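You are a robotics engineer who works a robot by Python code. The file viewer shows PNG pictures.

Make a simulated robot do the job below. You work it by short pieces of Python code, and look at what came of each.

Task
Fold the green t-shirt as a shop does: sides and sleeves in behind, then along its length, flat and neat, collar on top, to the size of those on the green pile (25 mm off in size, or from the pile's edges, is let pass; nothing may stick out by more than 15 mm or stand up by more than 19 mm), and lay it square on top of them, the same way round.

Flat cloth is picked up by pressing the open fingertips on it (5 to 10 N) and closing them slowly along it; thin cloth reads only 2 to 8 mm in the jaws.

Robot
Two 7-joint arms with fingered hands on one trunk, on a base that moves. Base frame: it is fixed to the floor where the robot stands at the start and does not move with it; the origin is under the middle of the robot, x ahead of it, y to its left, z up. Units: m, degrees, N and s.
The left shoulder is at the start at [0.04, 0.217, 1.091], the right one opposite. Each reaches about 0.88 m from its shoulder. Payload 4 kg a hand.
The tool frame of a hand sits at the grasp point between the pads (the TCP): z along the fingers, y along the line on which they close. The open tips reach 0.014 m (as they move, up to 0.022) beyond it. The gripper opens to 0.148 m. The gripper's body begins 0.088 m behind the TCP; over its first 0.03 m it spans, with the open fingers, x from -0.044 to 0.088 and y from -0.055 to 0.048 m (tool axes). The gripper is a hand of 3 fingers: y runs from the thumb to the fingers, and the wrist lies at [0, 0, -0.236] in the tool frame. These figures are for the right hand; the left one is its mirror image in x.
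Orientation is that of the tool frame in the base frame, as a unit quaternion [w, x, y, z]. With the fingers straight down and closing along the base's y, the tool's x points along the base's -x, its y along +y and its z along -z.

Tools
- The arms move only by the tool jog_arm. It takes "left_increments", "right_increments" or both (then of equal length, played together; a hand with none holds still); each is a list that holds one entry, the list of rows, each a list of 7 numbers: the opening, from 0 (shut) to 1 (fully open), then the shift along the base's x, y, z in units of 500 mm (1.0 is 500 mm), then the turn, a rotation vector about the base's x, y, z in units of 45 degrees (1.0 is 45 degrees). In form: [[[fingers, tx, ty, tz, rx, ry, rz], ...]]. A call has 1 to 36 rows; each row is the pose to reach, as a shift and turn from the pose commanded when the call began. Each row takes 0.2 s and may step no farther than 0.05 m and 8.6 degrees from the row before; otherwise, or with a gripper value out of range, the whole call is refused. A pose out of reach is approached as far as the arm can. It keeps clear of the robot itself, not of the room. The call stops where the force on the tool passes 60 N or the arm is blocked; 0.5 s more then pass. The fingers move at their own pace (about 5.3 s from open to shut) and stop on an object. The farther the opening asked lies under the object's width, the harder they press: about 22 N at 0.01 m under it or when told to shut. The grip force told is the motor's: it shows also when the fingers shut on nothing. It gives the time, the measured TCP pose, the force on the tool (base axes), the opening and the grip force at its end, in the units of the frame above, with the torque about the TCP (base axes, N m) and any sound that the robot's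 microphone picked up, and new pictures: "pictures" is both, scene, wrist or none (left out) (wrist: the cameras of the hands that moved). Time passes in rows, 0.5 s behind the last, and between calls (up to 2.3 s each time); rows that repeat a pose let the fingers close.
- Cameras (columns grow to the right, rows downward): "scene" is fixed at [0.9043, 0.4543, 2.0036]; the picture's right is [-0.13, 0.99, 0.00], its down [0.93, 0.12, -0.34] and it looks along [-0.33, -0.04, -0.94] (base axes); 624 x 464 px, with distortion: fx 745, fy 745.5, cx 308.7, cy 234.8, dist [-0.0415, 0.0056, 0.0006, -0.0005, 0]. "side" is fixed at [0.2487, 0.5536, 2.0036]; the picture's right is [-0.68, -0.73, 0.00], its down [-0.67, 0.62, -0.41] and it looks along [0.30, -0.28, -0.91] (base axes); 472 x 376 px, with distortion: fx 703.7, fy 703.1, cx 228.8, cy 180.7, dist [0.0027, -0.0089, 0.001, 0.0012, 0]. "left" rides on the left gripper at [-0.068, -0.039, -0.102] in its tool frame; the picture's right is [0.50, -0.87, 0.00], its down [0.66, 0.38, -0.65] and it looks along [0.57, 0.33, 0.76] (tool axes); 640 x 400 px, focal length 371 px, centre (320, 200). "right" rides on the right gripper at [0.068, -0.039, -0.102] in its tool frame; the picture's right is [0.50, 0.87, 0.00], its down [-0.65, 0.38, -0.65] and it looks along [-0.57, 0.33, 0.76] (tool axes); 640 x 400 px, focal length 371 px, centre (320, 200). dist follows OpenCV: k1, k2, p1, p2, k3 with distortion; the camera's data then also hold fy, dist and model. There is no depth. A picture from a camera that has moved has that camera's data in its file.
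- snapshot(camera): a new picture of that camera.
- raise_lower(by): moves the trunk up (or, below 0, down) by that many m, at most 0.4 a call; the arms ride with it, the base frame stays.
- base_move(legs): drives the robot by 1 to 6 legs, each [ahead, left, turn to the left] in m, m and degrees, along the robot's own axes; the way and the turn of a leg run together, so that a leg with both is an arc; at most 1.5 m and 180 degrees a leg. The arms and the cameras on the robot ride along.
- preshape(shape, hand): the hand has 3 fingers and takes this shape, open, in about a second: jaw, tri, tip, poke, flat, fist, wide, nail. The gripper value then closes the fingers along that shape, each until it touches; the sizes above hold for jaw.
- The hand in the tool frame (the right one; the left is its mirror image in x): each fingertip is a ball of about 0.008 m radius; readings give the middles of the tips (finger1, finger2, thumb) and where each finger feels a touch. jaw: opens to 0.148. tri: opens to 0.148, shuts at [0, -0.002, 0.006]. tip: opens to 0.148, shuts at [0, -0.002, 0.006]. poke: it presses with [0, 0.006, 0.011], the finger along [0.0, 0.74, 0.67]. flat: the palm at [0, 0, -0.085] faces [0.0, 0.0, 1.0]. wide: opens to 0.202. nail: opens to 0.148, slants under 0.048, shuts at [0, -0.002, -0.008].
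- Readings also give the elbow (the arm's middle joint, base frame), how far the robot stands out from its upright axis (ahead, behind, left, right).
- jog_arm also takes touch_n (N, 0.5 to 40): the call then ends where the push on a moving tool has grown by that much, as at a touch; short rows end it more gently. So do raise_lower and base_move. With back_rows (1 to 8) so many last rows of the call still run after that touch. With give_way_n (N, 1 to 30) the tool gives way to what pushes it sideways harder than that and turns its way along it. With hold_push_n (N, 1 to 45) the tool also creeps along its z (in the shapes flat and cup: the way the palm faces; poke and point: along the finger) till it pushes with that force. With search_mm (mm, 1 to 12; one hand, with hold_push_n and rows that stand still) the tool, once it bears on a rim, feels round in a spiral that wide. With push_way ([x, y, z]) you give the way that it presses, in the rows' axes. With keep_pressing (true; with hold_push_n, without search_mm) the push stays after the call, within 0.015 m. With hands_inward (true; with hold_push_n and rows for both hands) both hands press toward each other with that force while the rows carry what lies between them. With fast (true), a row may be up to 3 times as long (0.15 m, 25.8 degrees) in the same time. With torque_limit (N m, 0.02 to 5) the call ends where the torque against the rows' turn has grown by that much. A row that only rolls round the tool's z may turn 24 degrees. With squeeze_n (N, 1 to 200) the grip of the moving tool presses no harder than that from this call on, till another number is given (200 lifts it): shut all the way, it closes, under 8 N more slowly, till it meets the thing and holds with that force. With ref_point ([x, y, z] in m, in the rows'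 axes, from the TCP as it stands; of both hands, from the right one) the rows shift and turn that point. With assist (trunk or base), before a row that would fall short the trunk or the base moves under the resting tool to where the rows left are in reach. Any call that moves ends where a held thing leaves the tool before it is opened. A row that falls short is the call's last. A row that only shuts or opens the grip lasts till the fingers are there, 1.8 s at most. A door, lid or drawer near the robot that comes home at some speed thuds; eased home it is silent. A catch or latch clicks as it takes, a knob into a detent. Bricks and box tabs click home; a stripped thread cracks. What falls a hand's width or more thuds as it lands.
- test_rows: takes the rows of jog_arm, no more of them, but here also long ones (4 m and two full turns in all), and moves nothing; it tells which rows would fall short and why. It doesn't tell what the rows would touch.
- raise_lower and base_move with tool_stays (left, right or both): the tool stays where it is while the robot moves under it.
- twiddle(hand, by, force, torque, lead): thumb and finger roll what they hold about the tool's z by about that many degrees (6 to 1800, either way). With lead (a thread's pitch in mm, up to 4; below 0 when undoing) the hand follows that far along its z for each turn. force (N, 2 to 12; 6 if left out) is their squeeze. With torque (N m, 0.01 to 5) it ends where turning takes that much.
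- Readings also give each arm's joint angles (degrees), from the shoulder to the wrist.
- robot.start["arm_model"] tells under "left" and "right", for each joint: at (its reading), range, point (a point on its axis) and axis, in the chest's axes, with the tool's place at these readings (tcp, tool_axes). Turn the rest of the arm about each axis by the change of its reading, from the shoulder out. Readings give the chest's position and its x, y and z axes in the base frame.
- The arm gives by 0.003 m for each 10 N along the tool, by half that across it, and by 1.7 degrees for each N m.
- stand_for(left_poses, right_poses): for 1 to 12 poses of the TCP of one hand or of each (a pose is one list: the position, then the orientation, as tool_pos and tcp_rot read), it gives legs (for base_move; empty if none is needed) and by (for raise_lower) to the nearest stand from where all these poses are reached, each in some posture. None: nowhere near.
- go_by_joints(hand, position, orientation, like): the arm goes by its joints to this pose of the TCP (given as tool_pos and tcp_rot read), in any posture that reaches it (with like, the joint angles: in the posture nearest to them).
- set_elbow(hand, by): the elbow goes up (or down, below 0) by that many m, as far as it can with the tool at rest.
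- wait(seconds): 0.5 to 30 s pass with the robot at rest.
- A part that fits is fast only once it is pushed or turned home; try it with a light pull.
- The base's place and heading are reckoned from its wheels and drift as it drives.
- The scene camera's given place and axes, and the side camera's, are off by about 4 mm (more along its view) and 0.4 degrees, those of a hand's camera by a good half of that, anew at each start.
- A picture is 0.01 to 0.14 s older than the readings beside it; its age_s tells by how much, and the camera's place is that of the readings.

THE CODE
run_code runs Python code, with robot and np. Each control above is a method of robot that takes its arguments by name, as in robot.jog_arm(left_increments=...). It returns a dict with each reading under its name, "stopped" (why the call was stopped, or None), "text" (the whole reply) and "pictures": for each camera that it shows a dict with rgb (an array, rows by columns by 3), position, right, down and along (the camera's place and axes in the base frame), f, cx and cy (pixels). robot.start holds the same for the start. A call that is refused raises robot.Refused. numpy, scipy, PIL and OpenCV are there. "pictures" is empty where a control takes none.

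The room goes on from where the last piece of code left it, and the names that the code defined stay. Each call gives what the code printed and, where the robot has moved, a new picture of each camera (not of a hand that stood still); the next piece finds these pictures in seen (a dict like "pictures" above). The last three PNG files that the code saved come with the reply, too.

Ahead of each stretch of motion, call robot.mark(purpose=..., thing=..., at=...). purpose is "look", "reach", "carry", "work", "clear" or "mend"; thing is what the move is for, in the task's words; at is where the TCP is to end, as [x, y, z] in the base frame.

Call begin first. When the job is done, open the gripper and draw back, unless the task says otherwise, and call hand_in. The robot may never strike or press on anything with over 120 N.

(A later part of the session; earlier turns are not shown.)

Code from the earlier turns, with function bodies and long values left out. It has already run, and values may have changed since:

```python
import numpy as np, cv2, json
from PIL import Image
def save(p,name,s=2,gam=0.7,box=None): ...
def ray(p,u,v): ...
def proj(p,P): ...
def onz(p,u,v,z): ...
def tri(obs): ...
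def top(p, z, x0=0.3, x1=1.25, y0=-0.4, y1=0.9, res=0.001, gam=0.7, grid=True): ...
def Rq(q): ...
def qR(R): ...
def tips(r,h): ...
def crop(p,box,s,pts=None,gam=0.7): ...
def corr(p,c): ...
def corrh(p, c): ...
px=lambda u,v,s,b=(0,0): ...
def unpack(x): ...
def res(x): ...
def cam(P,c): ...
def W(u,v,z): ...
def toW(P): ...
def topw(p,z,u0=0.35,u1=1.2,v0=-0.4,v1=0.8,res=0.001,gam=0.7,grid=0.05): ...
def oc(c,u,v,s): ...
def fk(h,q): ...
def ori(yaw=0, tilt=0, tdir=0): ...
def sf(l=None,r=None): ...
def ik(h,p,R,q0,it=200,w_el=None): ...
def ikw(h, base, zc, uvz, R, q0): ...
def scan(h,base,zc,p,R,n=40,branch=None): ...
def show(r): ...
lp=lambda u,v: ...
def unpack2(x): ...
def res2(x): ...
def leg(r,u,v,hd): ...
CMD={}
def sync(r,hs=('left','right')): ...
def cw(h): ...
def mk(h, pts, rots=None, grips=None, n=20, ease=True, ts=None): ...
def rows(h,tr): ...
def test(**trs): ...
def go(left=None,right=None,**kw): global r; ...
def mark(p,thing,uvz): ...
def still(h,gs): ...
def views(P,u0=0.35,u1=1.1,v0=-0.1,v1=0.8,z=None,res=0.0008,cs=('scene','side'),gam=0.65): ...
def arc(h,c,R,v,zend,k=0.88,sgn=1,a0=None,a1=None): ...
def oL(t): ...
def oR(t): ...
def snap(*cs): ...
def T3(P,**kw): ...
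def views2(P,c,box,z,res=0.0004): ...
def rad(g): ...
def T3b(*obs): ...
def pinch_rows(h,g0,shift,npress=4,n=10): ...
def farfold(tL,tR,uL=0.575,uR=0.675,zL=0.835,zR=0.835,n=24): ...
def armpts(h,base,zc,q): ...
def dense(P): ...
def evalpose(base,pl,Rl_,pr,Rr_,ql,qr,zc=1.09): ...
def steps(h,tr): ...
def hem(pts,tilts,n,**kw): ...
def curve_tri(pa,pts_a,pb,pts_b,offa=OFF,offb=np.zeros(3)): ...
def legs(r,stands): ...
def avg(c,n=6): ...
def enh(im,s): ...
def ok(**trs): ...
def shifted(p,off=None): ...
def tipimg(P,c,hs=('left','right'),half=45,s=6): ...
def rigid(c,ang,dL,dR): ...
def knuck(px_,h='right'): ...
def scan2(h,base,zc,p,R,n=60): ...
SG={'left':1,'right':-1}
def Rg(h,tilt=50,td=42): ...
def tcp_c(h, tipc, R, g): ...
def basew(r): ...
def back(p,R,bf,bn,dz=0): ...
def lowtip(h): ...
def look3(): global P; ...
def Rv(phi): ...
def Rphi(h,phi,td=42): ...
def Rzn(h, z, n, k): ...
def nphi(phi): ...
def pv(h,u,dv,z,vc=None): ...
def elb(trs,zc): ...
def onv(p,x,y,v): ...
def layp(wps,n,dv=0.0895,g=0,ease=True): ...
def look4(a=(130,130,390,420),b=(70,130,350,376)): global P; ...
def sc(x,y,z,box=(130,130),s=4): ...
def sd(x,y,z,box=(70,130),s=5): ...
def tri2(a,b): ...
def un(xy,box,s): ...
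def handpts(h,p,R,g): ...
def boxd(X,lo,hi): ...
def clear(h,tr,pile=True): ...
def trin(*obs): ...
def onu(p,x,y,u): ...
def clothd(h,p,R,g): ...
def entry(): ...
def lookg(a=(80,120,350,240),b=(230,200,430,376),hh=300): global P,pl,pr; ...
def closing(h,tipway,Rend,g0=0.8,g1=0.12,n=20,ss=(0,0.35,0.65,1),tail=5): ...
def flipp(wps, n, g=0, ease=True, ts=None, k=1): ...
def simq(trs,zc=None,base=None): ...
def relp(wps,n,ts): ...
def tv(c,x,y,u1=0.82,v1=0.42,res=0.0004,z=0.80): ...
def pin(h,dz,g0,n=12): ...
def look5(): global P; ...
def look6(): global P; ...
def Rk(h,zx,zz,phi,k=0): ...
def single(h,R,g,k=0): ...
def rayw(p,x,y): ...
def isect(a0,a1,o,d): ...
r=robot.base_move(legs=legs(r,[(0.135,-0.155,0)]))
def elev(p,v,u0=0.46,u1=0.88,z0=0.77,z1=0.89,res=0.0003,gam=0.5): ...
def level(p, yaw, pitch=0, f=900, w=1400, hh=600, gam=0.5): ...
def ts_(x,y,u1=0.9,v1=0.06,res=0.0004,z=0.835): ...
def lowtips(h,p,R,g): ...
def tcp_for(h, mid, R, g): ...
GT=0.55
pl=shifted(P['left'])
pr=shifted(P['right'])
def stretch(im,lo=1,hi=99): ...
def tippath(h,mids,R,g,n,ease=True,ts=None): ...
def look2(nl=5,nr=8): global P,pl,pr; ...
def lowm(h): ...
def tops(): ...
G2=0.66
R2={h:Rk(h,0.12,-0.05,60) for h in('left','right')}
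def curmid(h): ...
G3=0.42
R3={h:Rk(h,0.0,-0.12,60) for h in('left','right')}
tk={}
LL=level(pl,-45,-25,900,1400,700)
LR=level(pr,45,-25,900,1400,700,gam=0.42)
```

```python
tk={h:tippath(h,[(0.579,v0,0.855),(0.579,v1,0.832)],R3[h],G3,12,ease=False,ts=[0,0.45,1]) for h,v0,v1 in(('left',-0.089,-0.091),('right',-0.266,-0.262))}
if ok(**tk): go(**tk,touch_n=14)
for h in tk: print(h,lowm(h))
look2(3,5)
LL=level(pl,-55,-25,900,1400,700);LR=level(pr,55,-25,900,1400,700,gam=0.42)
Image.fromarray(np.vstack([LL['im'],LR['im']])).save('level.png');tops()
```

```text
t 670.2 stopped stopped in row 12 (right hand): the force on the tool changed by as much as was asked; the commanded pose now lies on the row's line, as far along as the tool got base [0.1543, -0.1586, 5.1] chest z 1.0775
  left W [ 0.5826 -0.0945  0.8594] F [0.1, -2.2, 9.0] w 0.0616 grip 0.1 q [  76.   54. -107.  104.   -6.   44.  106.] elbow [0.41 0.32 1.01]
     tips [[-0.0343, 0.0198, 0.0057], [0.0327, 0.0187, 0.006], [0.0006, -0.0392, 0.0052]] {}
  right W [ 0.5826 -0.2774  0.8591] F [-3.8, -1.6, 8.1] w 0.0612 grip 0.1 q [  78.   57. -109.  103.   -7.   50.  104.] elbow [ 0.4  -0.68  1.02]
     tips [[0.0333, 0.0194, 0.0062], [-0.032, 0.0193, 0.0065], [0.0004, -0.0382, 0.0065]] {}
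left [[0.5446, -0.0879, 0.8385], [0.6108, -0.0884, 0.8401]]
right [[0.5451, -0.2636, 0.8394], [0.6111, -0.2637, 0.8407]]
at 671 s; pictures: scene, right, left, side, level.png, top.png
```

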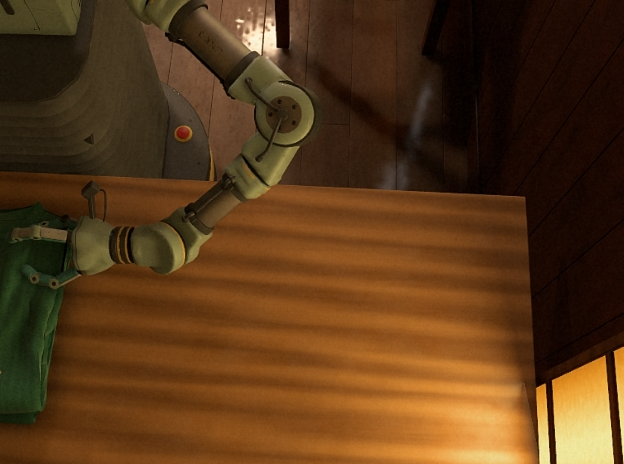

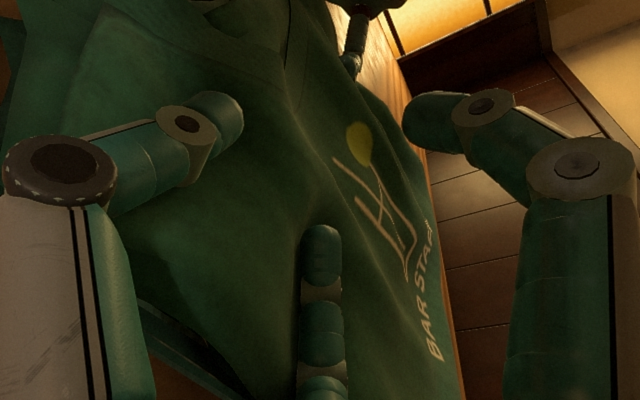

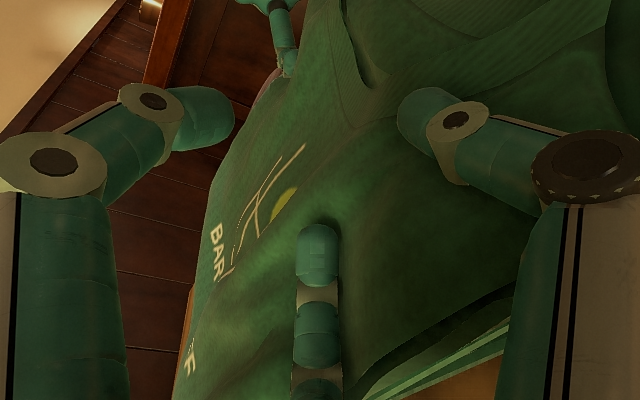

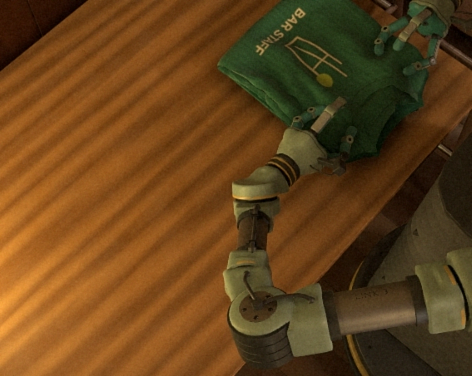

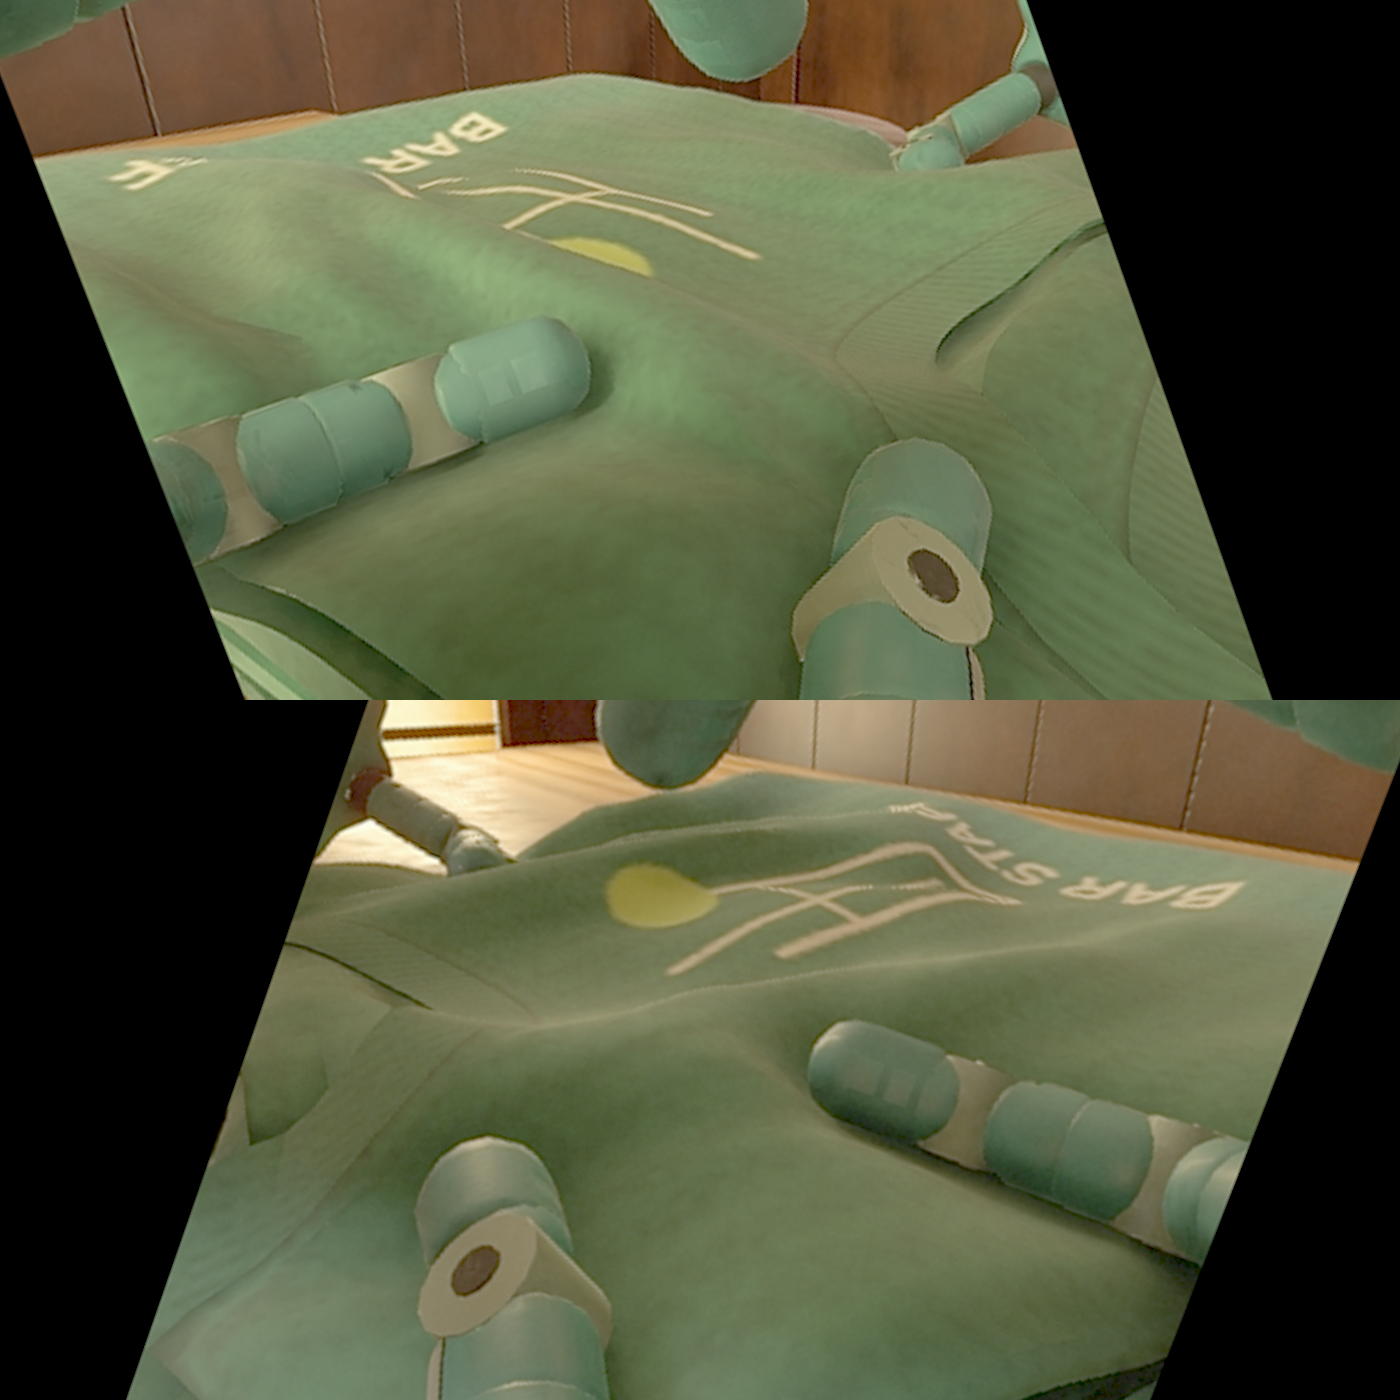

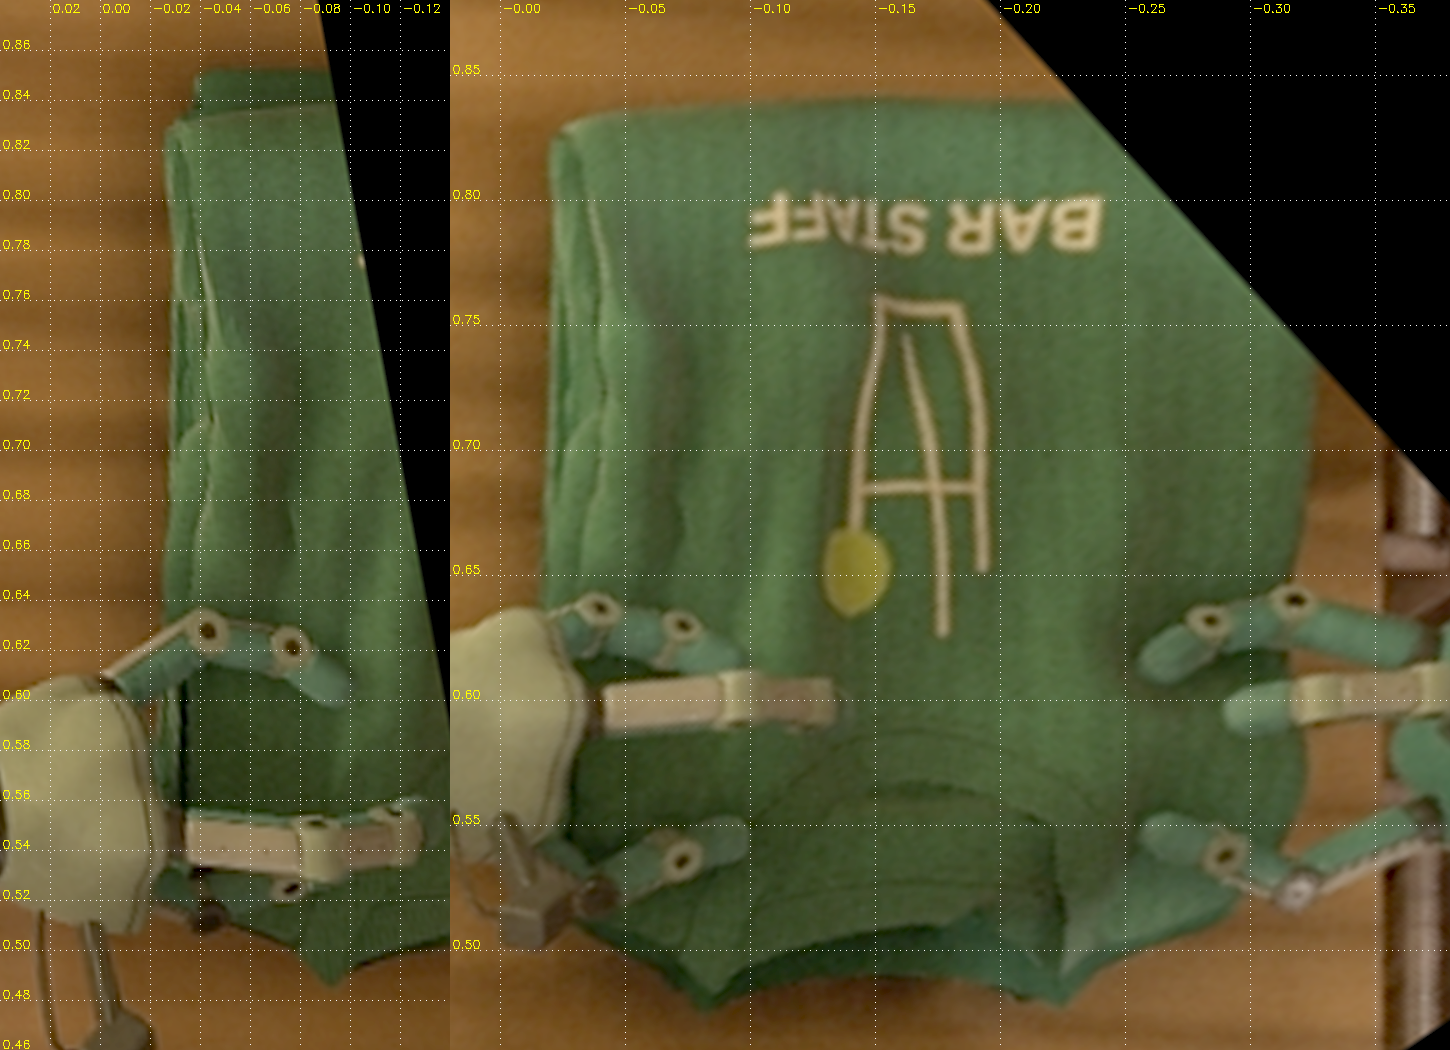

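```python
sync(r)
for h in('left','right'): CMD[h][2]=G3
tk={}
for h,v,zx in(('left',0.03,0.05),('right',-0.362,0.15)):
    p0=cw(h);s=SG[h]
    tk[h]=mk(h,[p0+[0,s*0.004,0.036],(0.56,p0[1]+(v-p0[1])*0.6,0.905),(0.535,v,0.885),(0.525,v+s*0.002,0.848)],
             [CMD[h][1],Rk(h,zx*0.5,-0.2,48),Rk(h,zx,-0.27,25),Rk(h,zx,-0.27,10)],[G3,0.45,0.5,0.5],n=20)
    print(h,[lowtips(h,*t)[0].round(3).tolist() for t in tk[h][::2]])
print([steps(h,tk[h]) for h in tk],[clear(h,tk[h]) for h in tk]);simq(tk)
mark('look','height of the green t-shirt on the pile',tk['left'][-1][0])
if ok(**tk): go(**tk)
look2(5,8)
LL=level(pl,-45,-5,1000,1400,500);LR=level(pr,45,-5,1000,1400,500,gam=0.42)
Image.fromarray(np.vstack([LL['im'],LR['im']])).save('level.png');tops();print(toW(pl['position']),toW(pr['position']))
Image.fromarray(np.vstack([elev(pl,-0.04),elev(pr,-0.31,gam=0.42)])).save('elev.png')
```

```text
left [[0.544, -0.089, 0.845], [0.544, -0.088, 0.862], [0.544, -0.084, 0.875], [0.542, -0.068, 0.878], [0.535, -0.037, 0.878], [0.527, -0.009, 0.874], [0.52, 0.02, 0.86], [0.515, 0.034, 0.844], [0.515, 0.036, 0.826], [0.516, 0.037, 0.809]]
right [[0.545, -0.264, 0.844], [0.545, -0.265, 0.859], [0.545, -0.268, 0.874], [0.542, -0.28, 0.877], [0.535, -0.307, 0.878], [0.527, -0.331, 0.873], [0.519, -0.354, 0.858], [0.515, -0.365, 0.841], [0.515, -0.367, 0.824], [0.516, -0.368, 0.809]]
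[(np.float64(0.0163), np.float64(5.27)), (np.float64(0.0147), np.float64(5.37))] [(0.0117, 19, 'thumb'), (0.0117, 19, 'thumb')]
left min [  76.   54. -110.  104.  -25.   44.   64.] max [  86.   73. -106.  110.   -5.   54.  110.] end [  76.   73. -106.  109.  -24.   53.   64.] err 0.0002 elbow v [0.334 0.396]
right min [  75.   57. -111.  102.  -21.   46.   64.] max [  87.   78. -107.  115.   -7.   50.  108.] end [  75.   77. -107.  113.  -19.   46.   64.] err 0.0001 elbow v [-0.729 -0.67 ]
t 675.2 stopped None base [0.1543, -0.1585, 5.1] chest z 1.0776
  left W [0.5288 0.0224 0.8449] F [-0.2, -2.6, 1.3] w 0.0737 grip 0.1 q [  74.   73. -104.  109.  -25.   53.   65.] elbow [0.31 0.39 1.04]
     tips [[-0.0387, 0.0226, 0.0057], [0.0395, 0.0223, 0.0064], [-0.0003, -0.0452, 0.0058]] {}
  right W [ 0.5295 -0.3733  0.8447] F [-2.7, -0.8, 0.6] w 0.0733 grip 0.0 q [  74.   76. -105.  113.  -21.   46.   66.] elbow [ 0.29 -0.74  1.04]
     tips [[0.039, 0.023, 0.0053], [-0.039, 0.0223, 0.0052], [-0.0002, -0.0434, 0.0057]] {}
[0.4448 0.1346 0.8476] [ 0.4366 -0.457   0.8466]
at 675 s; pictures: scene, right, left, side, level.png, top.png, elev.png
```

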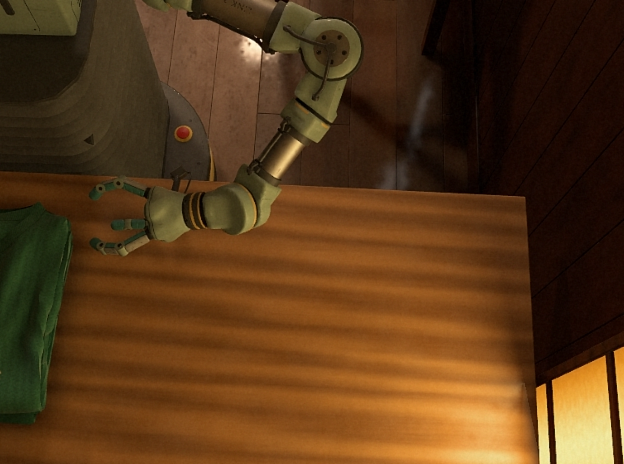

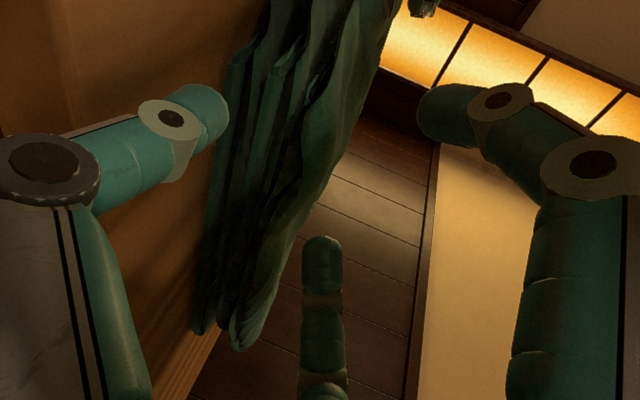

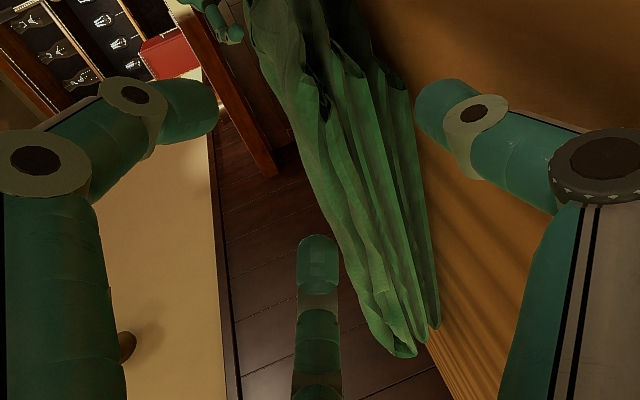

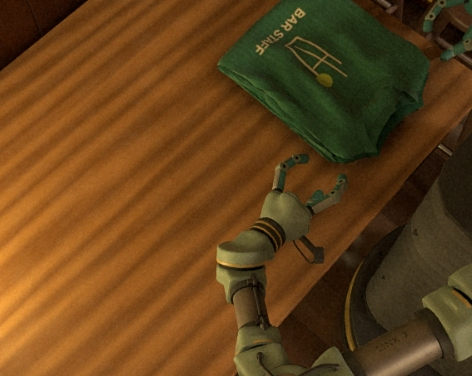

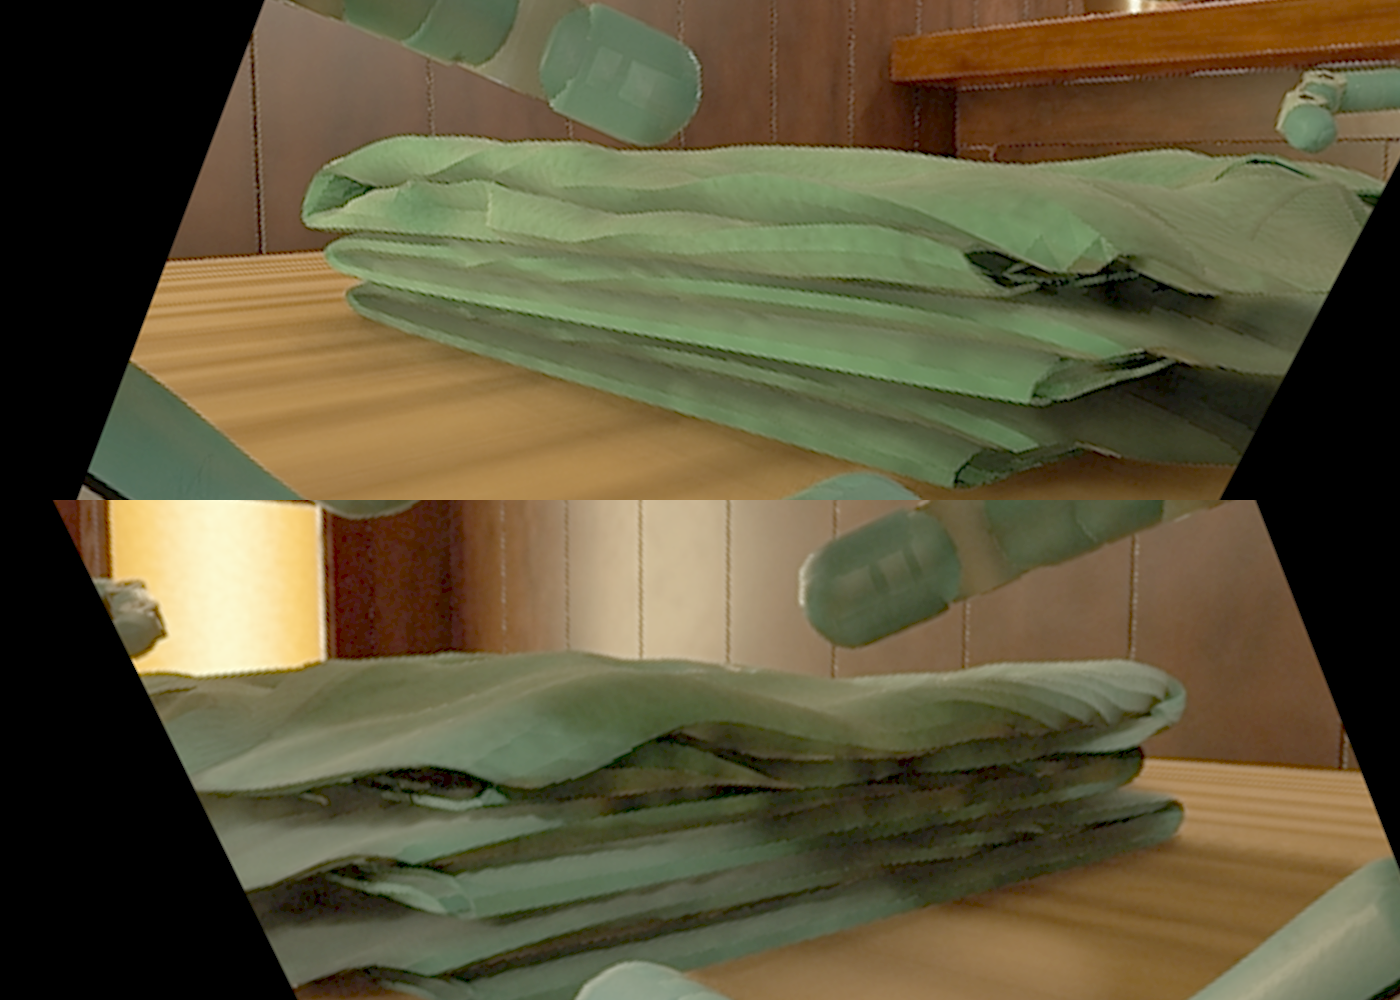

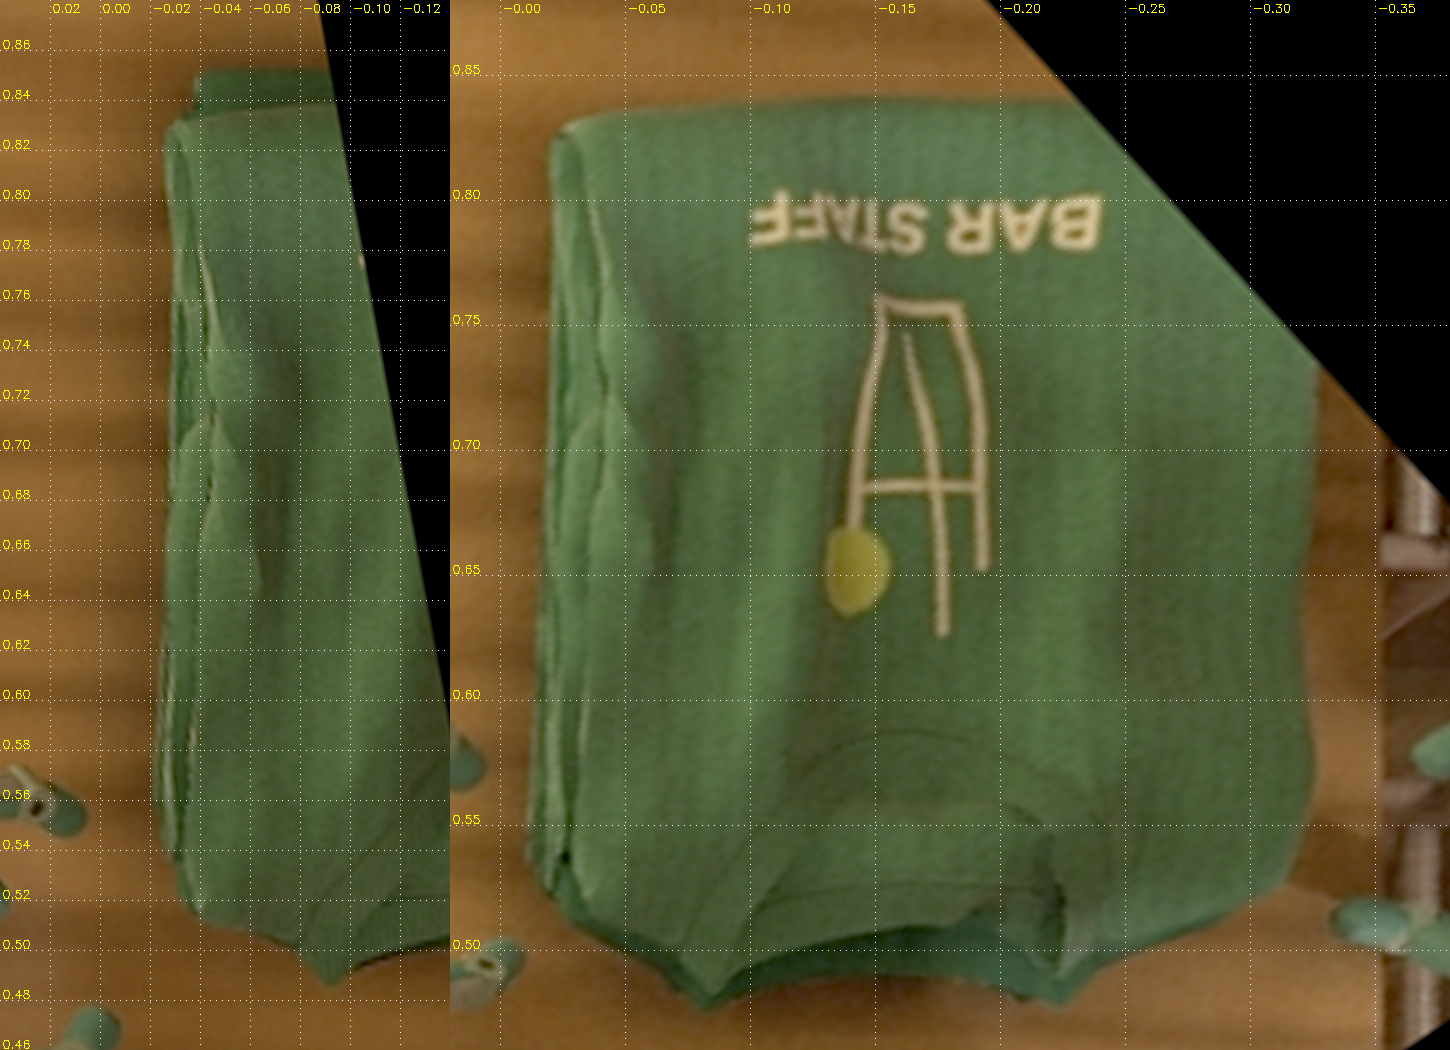

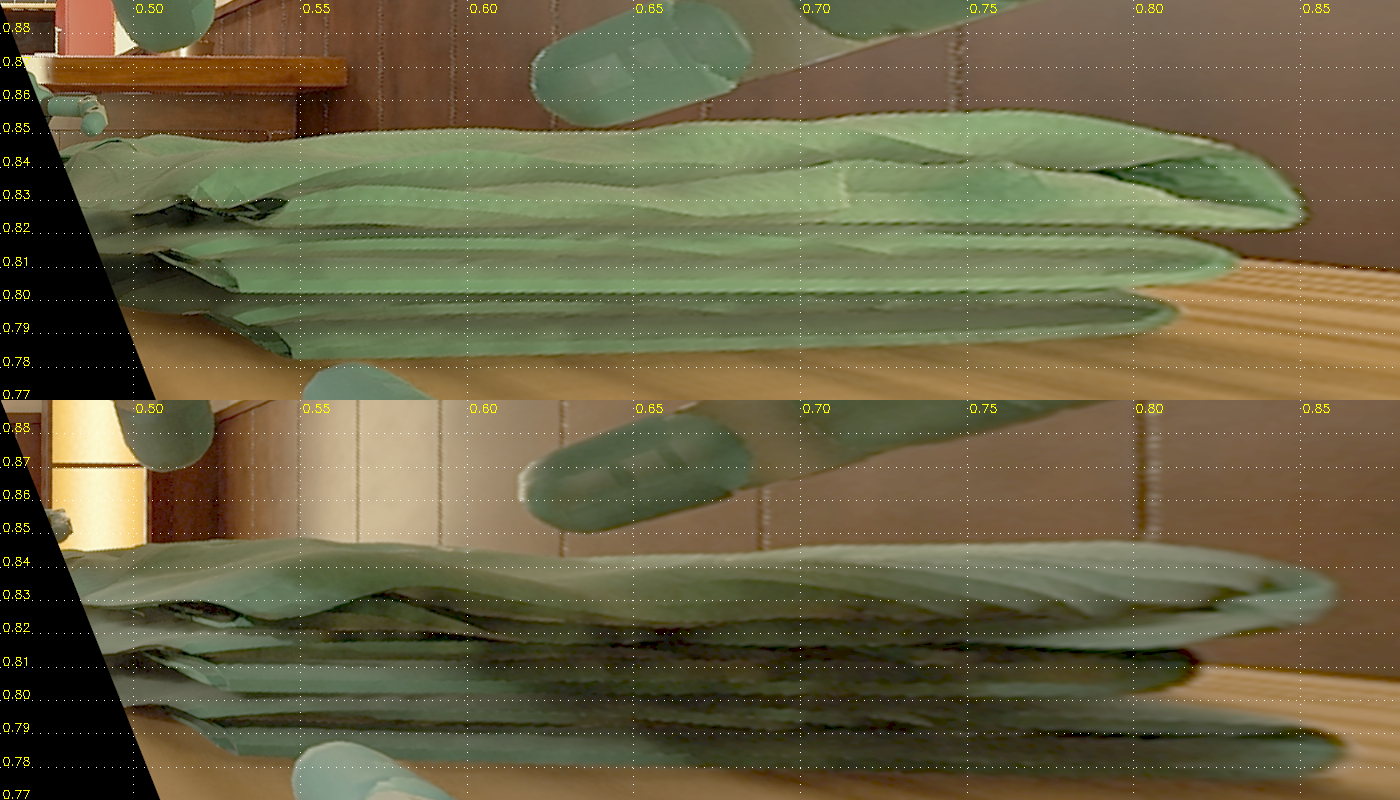

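```python
R4={h:Rk(h,0.0,-0.36,58.7) for h in('left','right')};G4=0.64
tk={}
for h,v in(('left',-0.124),('right',-0.232)):
    p0=cw(h);s=SG[h];pe=tcp_for(h,(0.70,v,0.872),R4[h],G4)
    tk[h]=mk(h,[p0+[0.012,0,0.05],(0.61,p0[1]+(pe[1]-p0[1])*0.45,0.925),pe],[Rk(h,0.05,-0.3,22),Rk(h,0.02,-0.33,45),R4[h]],[0.52,0.58,G4],n=18)
    print(h,[lowtips(h,*t)[0].round(3).tolist() for t in tk[h][::2]],lowtips(h,*tk[h][-1]).round(4).tolist())
print([steps(h,tk[h]) for h in tk],[clear(h,tk[h]) for h in tk]);simq(tk)
mark('work','smooth the green t-shirt flat',tk['left'][-1][0]+[0,0.01,-0.033])
if ok(**tk):
    go(**tk)
    tk={h:tippath(h,[(0.70,v,0.858),(0.70,v+d,0.844),(0.70,v+d,0.832)],R4[h],G4,12,ease=False,ts=[0,0.25,0.65,1]) for h,v,d in(('left',-0.124,0.010),('right',-0.232,0.001))}
    if ok(**tk): go(**tk,touch_n=12)
for h in tk: print(h,lowm(h))
look2(3,5)
LL=level(pl,-55,-35,900,1400,700);LR=level(pr,55,-35,900,1400,700,gam=0.42)
Image.fromarray(np.vstack([LL['im'],LR['im']])).save('level.png');tops()
```

```text
left [[0.516, 0.037, 0.813], [0.516, 0.038, 0.839], [0.521, 0.036, 0.86], [0.539, 0.013, 0.876], [0.565, -0.024, 0.888], [0.589, -0.054, 0.89], [0.613, -0.08, 0.887], [0.633, -0.103, 0.881], [0.648, -0.119, 0.875]] [[0.7479, -0.1239, 0.8718], [0.6521, -0.1241, 0.8722], [0.7003, -0.1521, 0.9501]]
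right [[0.516, -0.369, 0.812], [0.516, -0.369, 0.837], [0.52, -0.369, 0.859], [0.537, -0.35, 0.875], [0.564, -0.319, 0.887], [0.589, -0.293, 0.89], [0.612, -0.27, 0.888], [0.633, -0.25, 0.882], [0.647, -0.236, 0.875]] [[0.7479, -0.2321, 0.8718], [0.6521, -0.2319, 0.8722], [0.7003, -0.2039, 0.9501]]
[(np.float64(0.0251), np.float64(4.58)), (np.float64(0.0236), np.float64(4.64))] [(0.0205, 0, 'thumb'), (0.02, 0, 'thumb')]
left min [  76.   37. -110.   80.  -29.   49.   69.] max [  93.   74. -104.  111.  -18.   54.  129.] end [  90.   37. -110.   80.  -18.   52.  129.] err 0.0002 elbow v [0.25  0.398]
right min [  76.   40. -110.   80.  -29.   47.   69.] max [  93.   77. -105.  113.  -20.   56.  127.] end [  90.   40. -110.   80.  -20.   56.  127.] err 0.0001 elbow v [-0.728 -0.593]
t 679.4 stopped None base [0.1543, -0.1585, 5.1] chest z 1.0772
  left W [ 0.7039 -0.1372  0.8973] F [-0.3, -2.1, 1.0] w 0.0932 grip 0.2 q [  91.   37. -111.   82.  -17.   51.  128.] elbow [0.49 0.24 1.07]
     tips [[-0.0465, 0.0263, 0.006], [0.0469, 0.0271, 0.0064], [0.0, -0.0549, 0.0063]] {}
  right W [ 0.7047 -0.2379  0.8972] F [-2.0, -0.3, -0.3] w 0.0924 grip 0.1 q [  91.   40. -111.   81.  -19.   56.  126.] elbow [ 0.48 -0.6   1.07]
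     tips [[0.0468, 0.027, 0.0063], [-0.0468, 0.0274, 0.0063], [0.0, -0.0549, 0.0054]] {}
t 682.7 stopped None base [0.1543, -0.1585, 5.1] chest z 1.0774
  left W [ 0.704  -0.1275  0.8615] F [-0.9, -2.0, 11.4] w 0.0928 grip 0.0 q [  86.   37. -110.   78.  -18.   53.  123.] elbow [0.49 0.24 1.05]
     tips [[-0.0465, 0.0263, 0.006], [0.0457, 0.0295, 0.0062], [0.0, -0.0549, 0.0063]] {}
  right W [ 0.7048 -0.2376  0.861 ] F [-2.5, -1.9, 8.8] w 0.0944 grip 0.1 q [  86.   39. -110.   78.  -19.   56.  122.] elbow [ 0.48 -0.6   1.05]
     tips [[0.0468, 0.027, 0.0063], [-0.0459, 0.0283, 0.0063], [0.0, -0.0549, 0.0054]] {}
left [[0.6517, -0.1146, 0.8341], [0.7477, -0.1158, 0.8355]]
right [[0.6524, -0.2321, 0.834], [0.7474, -0.2306, 0.8341]]
at 683 s; pictures: scene, right, left, side, level.png, top.png
```

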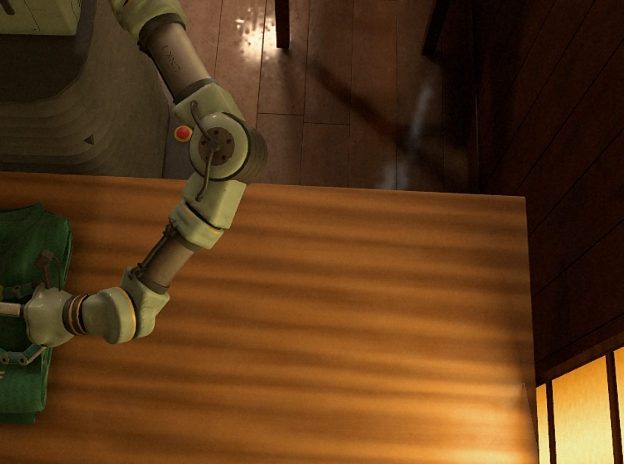

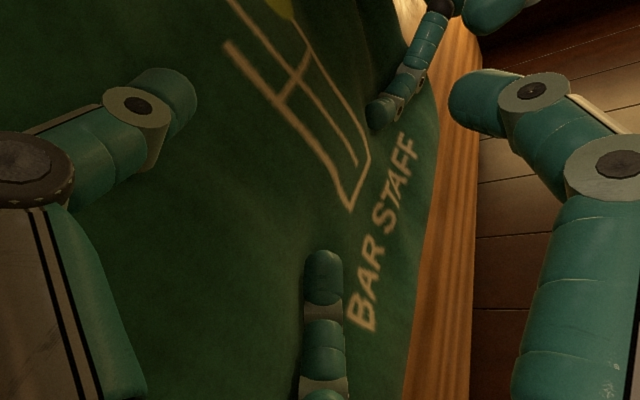

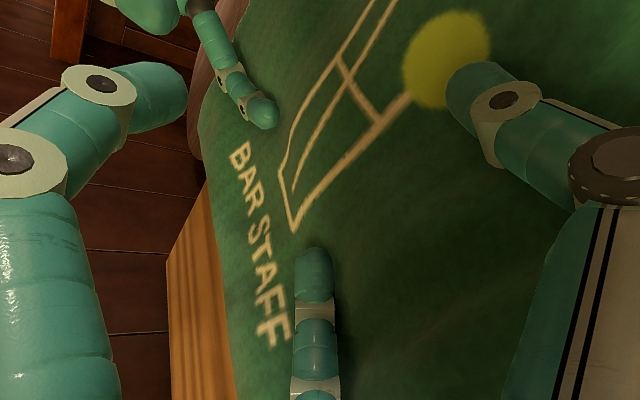

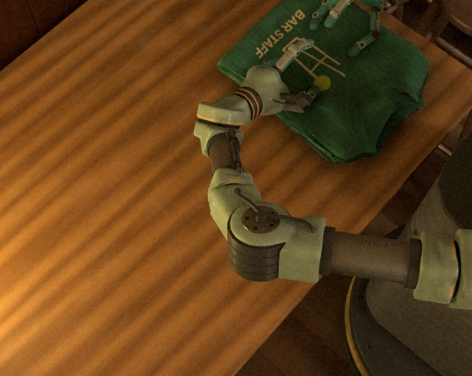

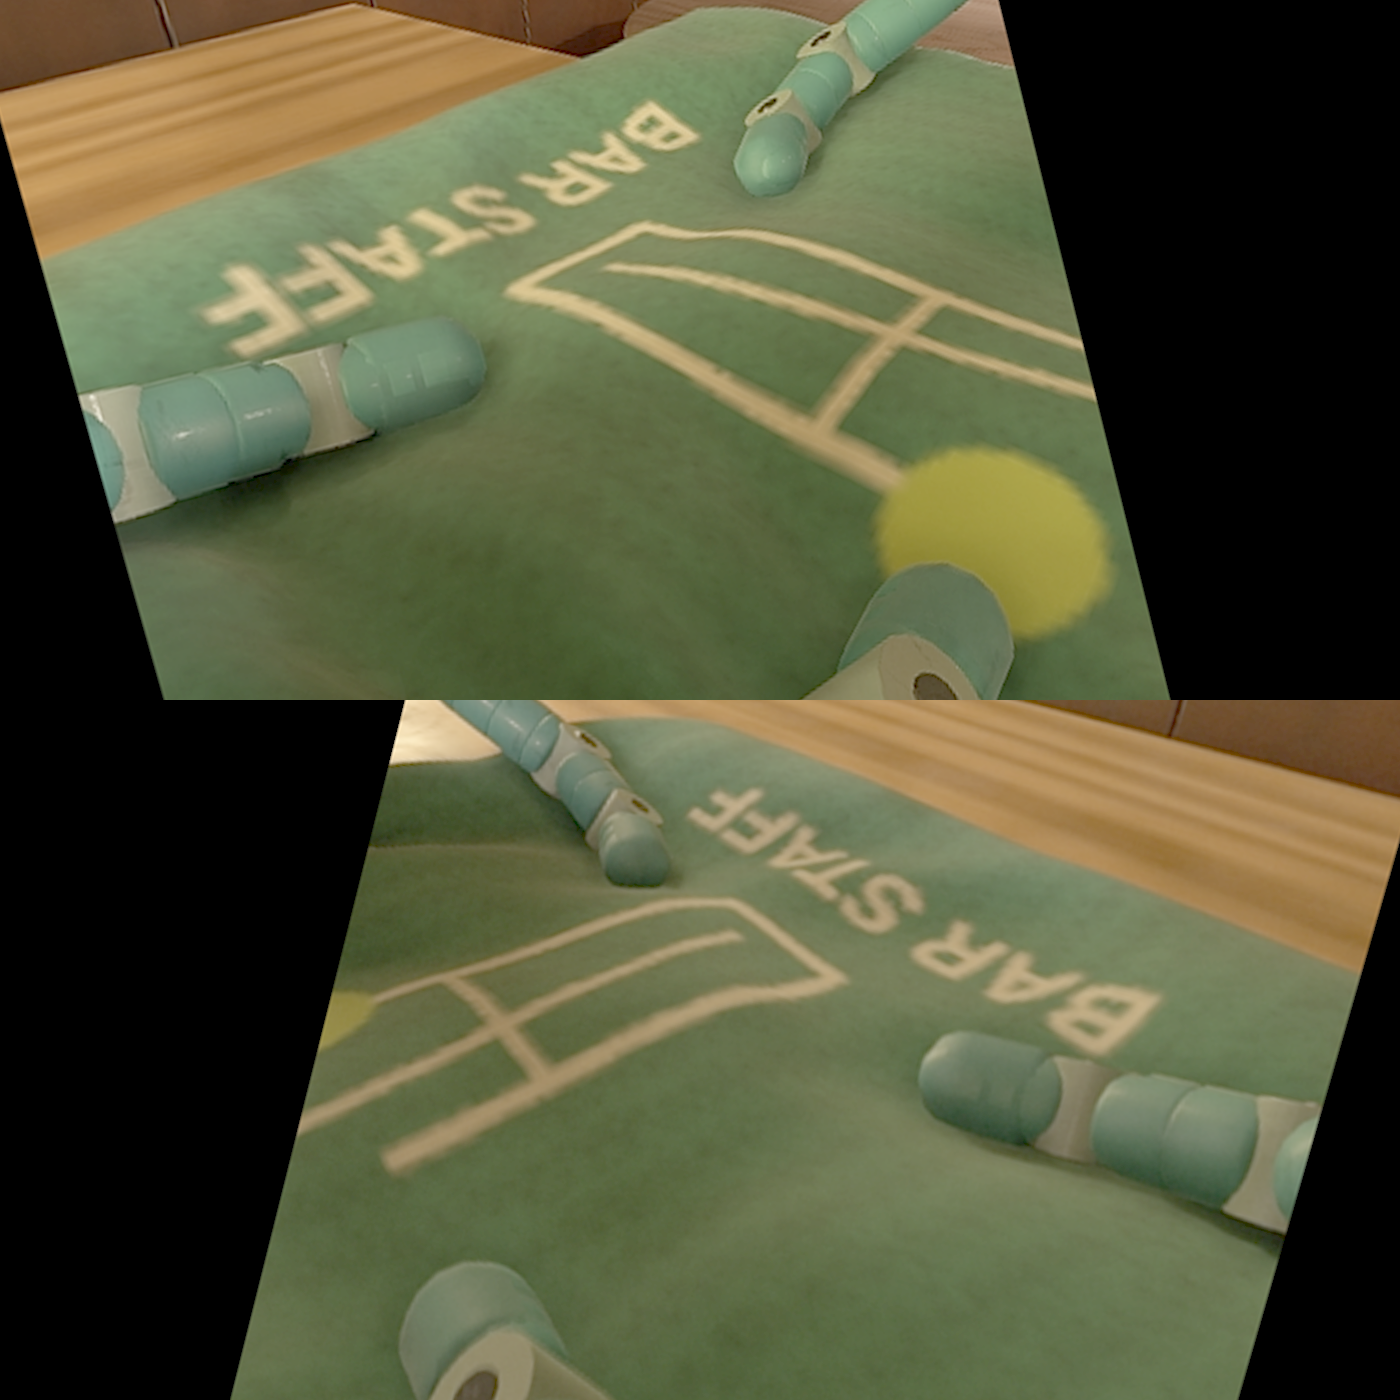

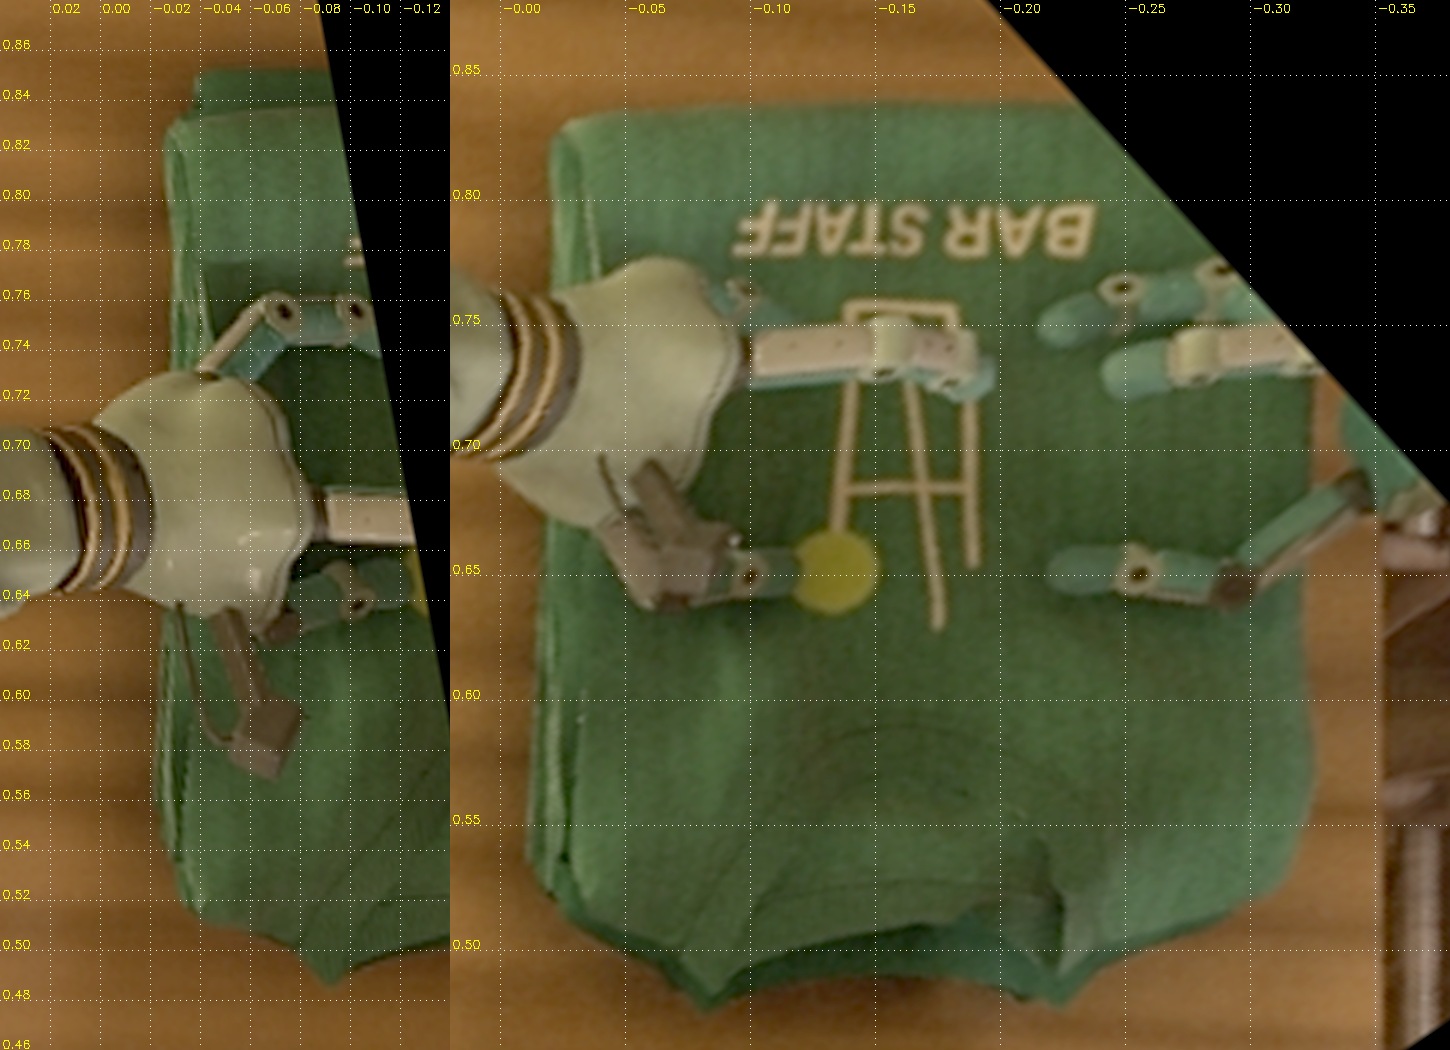

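```python
print(r['t'],lowm('left'),lowm('right'))
sync(r)
for h in('left','right'): CMD[h][2]=G4
R5={h:Rk(h,0.06,-0.09,60) for h in('left','right')};G5=0.55
tk={}
for h,v in(('left',-0.097),('right',-0.262)):
    m=curmid(h)
    tk[h]=tippath(h,[m+[0.0,0,0.026],(0.718,(m[1]+v)/2,0.874),(0.73,v,0.868)],[Rk(h,0.0,-0.33,58.8),Rk(h,0.03,-0.2,59.4),R5[h]],[G4,0.6,G5],10)
    print(h,lowtips(h,*tk[h][-1]).round(4).tolist())
print([steps(h,tk[h]) for h in tk],[clear(h,tk[h]) for h in tk]);simq(tk)
mark('work','press the edges of the green t-shirt flat',tk['left'][-1][0]+[0,0.005,-0.028])
if ok(**tk):
    go(**tk)
    tk={h:tippath(h,[(0.73,v,0.86),(0.73,v+d,0.845),(0.73,v+d,0.831)],R5[h],G5,12,ease=False,ts=[0,0.15,0.55,1]) for h,v,d in(('left',-0.097,0.005),('right',-0.262,0.002))}
    if ok(**tk): go(**tk,touch_n=16)
for h in tk: print(h,lowm(h))
look2(3,5)
LL=level(pl,-50,-35,900,1400,700);LR=level(pr,50,-35,900,1400,700,gam=0.42)
Image.fromarray(np.vstack([LL['im'],LR['im']])).save('level.png');tops()
```

```text
682.7 [[0.6517, -0.1146, 0.8341], [0.7477, -0.1158, 0.8355]] [[0.6524, -0.2321, 0.834], [0.7474, -0.2306, 0.8341]]
left [[0.6879, -0.0995, 0.8679], [0.7721, -0.0945, 0.8681], [0.7302, -0.1035, 0.9408]]
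right [[0.6879, -0.2595, 0.8679], [0.7721, -0.2645, 0.8681], [0.7302, -0.2555, 0.9408]]
[(np.float64(0.0112), np.float64(2.63)), (np.float64(0.0126), np.float64(2.51))] [(0.0135, 0, 'f2'), (0.0134, 0, 'f1')]
left min [  78.   36. -110.   68.  -18.   54.  111.] max [  88.   38. -100.   79.  -12.   65.  124.] end [  78.   37. -100.   68.  -12.   65.  111.] err 0.0002 elbow v [0.249 0.257]
right min [  78.   39. -110.   66.  -19.   56.  110.] max [  88.   41. -101.   79.  -14.   70.  123.] end [  78.   40. -101.   66.  -14.   70.  110.] err 0.0002 elbow v [-0.595 -0.587]
t 685.9 stopped None base [0.1543, -0.1585, 5.1] chest z 1.0772
  left W [ 0.7344 -0.1022  0.8885] F [-0.2, -3.1, 1.0] w 0.0807 grip 0.1 q [  78.   38. -100.   70.  -12.   64.  112.] elbow [0.48 0.25 1.01]
     tips [[-0.0415, 0.0238, 0.0058], [0.0419, 0.0236, 0.0063], [0.0004, -0.0485, 0.0061]] {}
  right W [ 0.7338 -0.2746  0.8884] F [-2.0, -0.9, 1.3] w 0.0807 grip 0.1 q [  78.   41. -101.   68.  -14.   69.  110.] elbow [ 0.47 -0.61  1.01]
     tips [[0.041, 0.0236, 0.006], [-0.0418, 0.0242, 0.0057], [0.0003, -0.0494, 0.0057]] {}
t 689.1 stopped stopped in row 12 (left hand): the force on the tool changed by as much as was asked; the commanded pose now lies on the row's line, as far along as the tool got base [0.1543, -0.1585, 5.1] chest z 1.0772
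  left W [ 0.7355 -0.0985  0.865 ] F [0.5, -3.4, 8.8] w 0.0819 grip 0.0 q [  76.   37. -100.   66.  -13.   66.  109.] elbow [0.48 0.24 1.  ]
     tips [[-0.0415, 0.0238, 0.0058], [0.0422, 0.023, 0.0058], [0.0005, -0.0492, 0.0062]] {}
  right W [ 0.735  -0.273   0.8646] F [-3.7, -2.2, 7.9] w 0.0811 grip 0.0 q [  76.   39. -101.   65.  -15.   70.  108.] elbow [ 0.48 -0.6   1.  ]
     tips [[0.0418, 0.0235, 0.0052], [-0.0406, 0.0228, 0.006], [0.0003, -0.0494, 0.0057]] {}
left [[0.689, -0.0953, 0.8394], [0.7722, -0.09, 0.8396]]
right [[0.6879, -0.2577, 0.8397], [0.7707, -0.2623, 0.8403]]
at 690 s; pictures: scene, right, left, side, level.png, top.png
```

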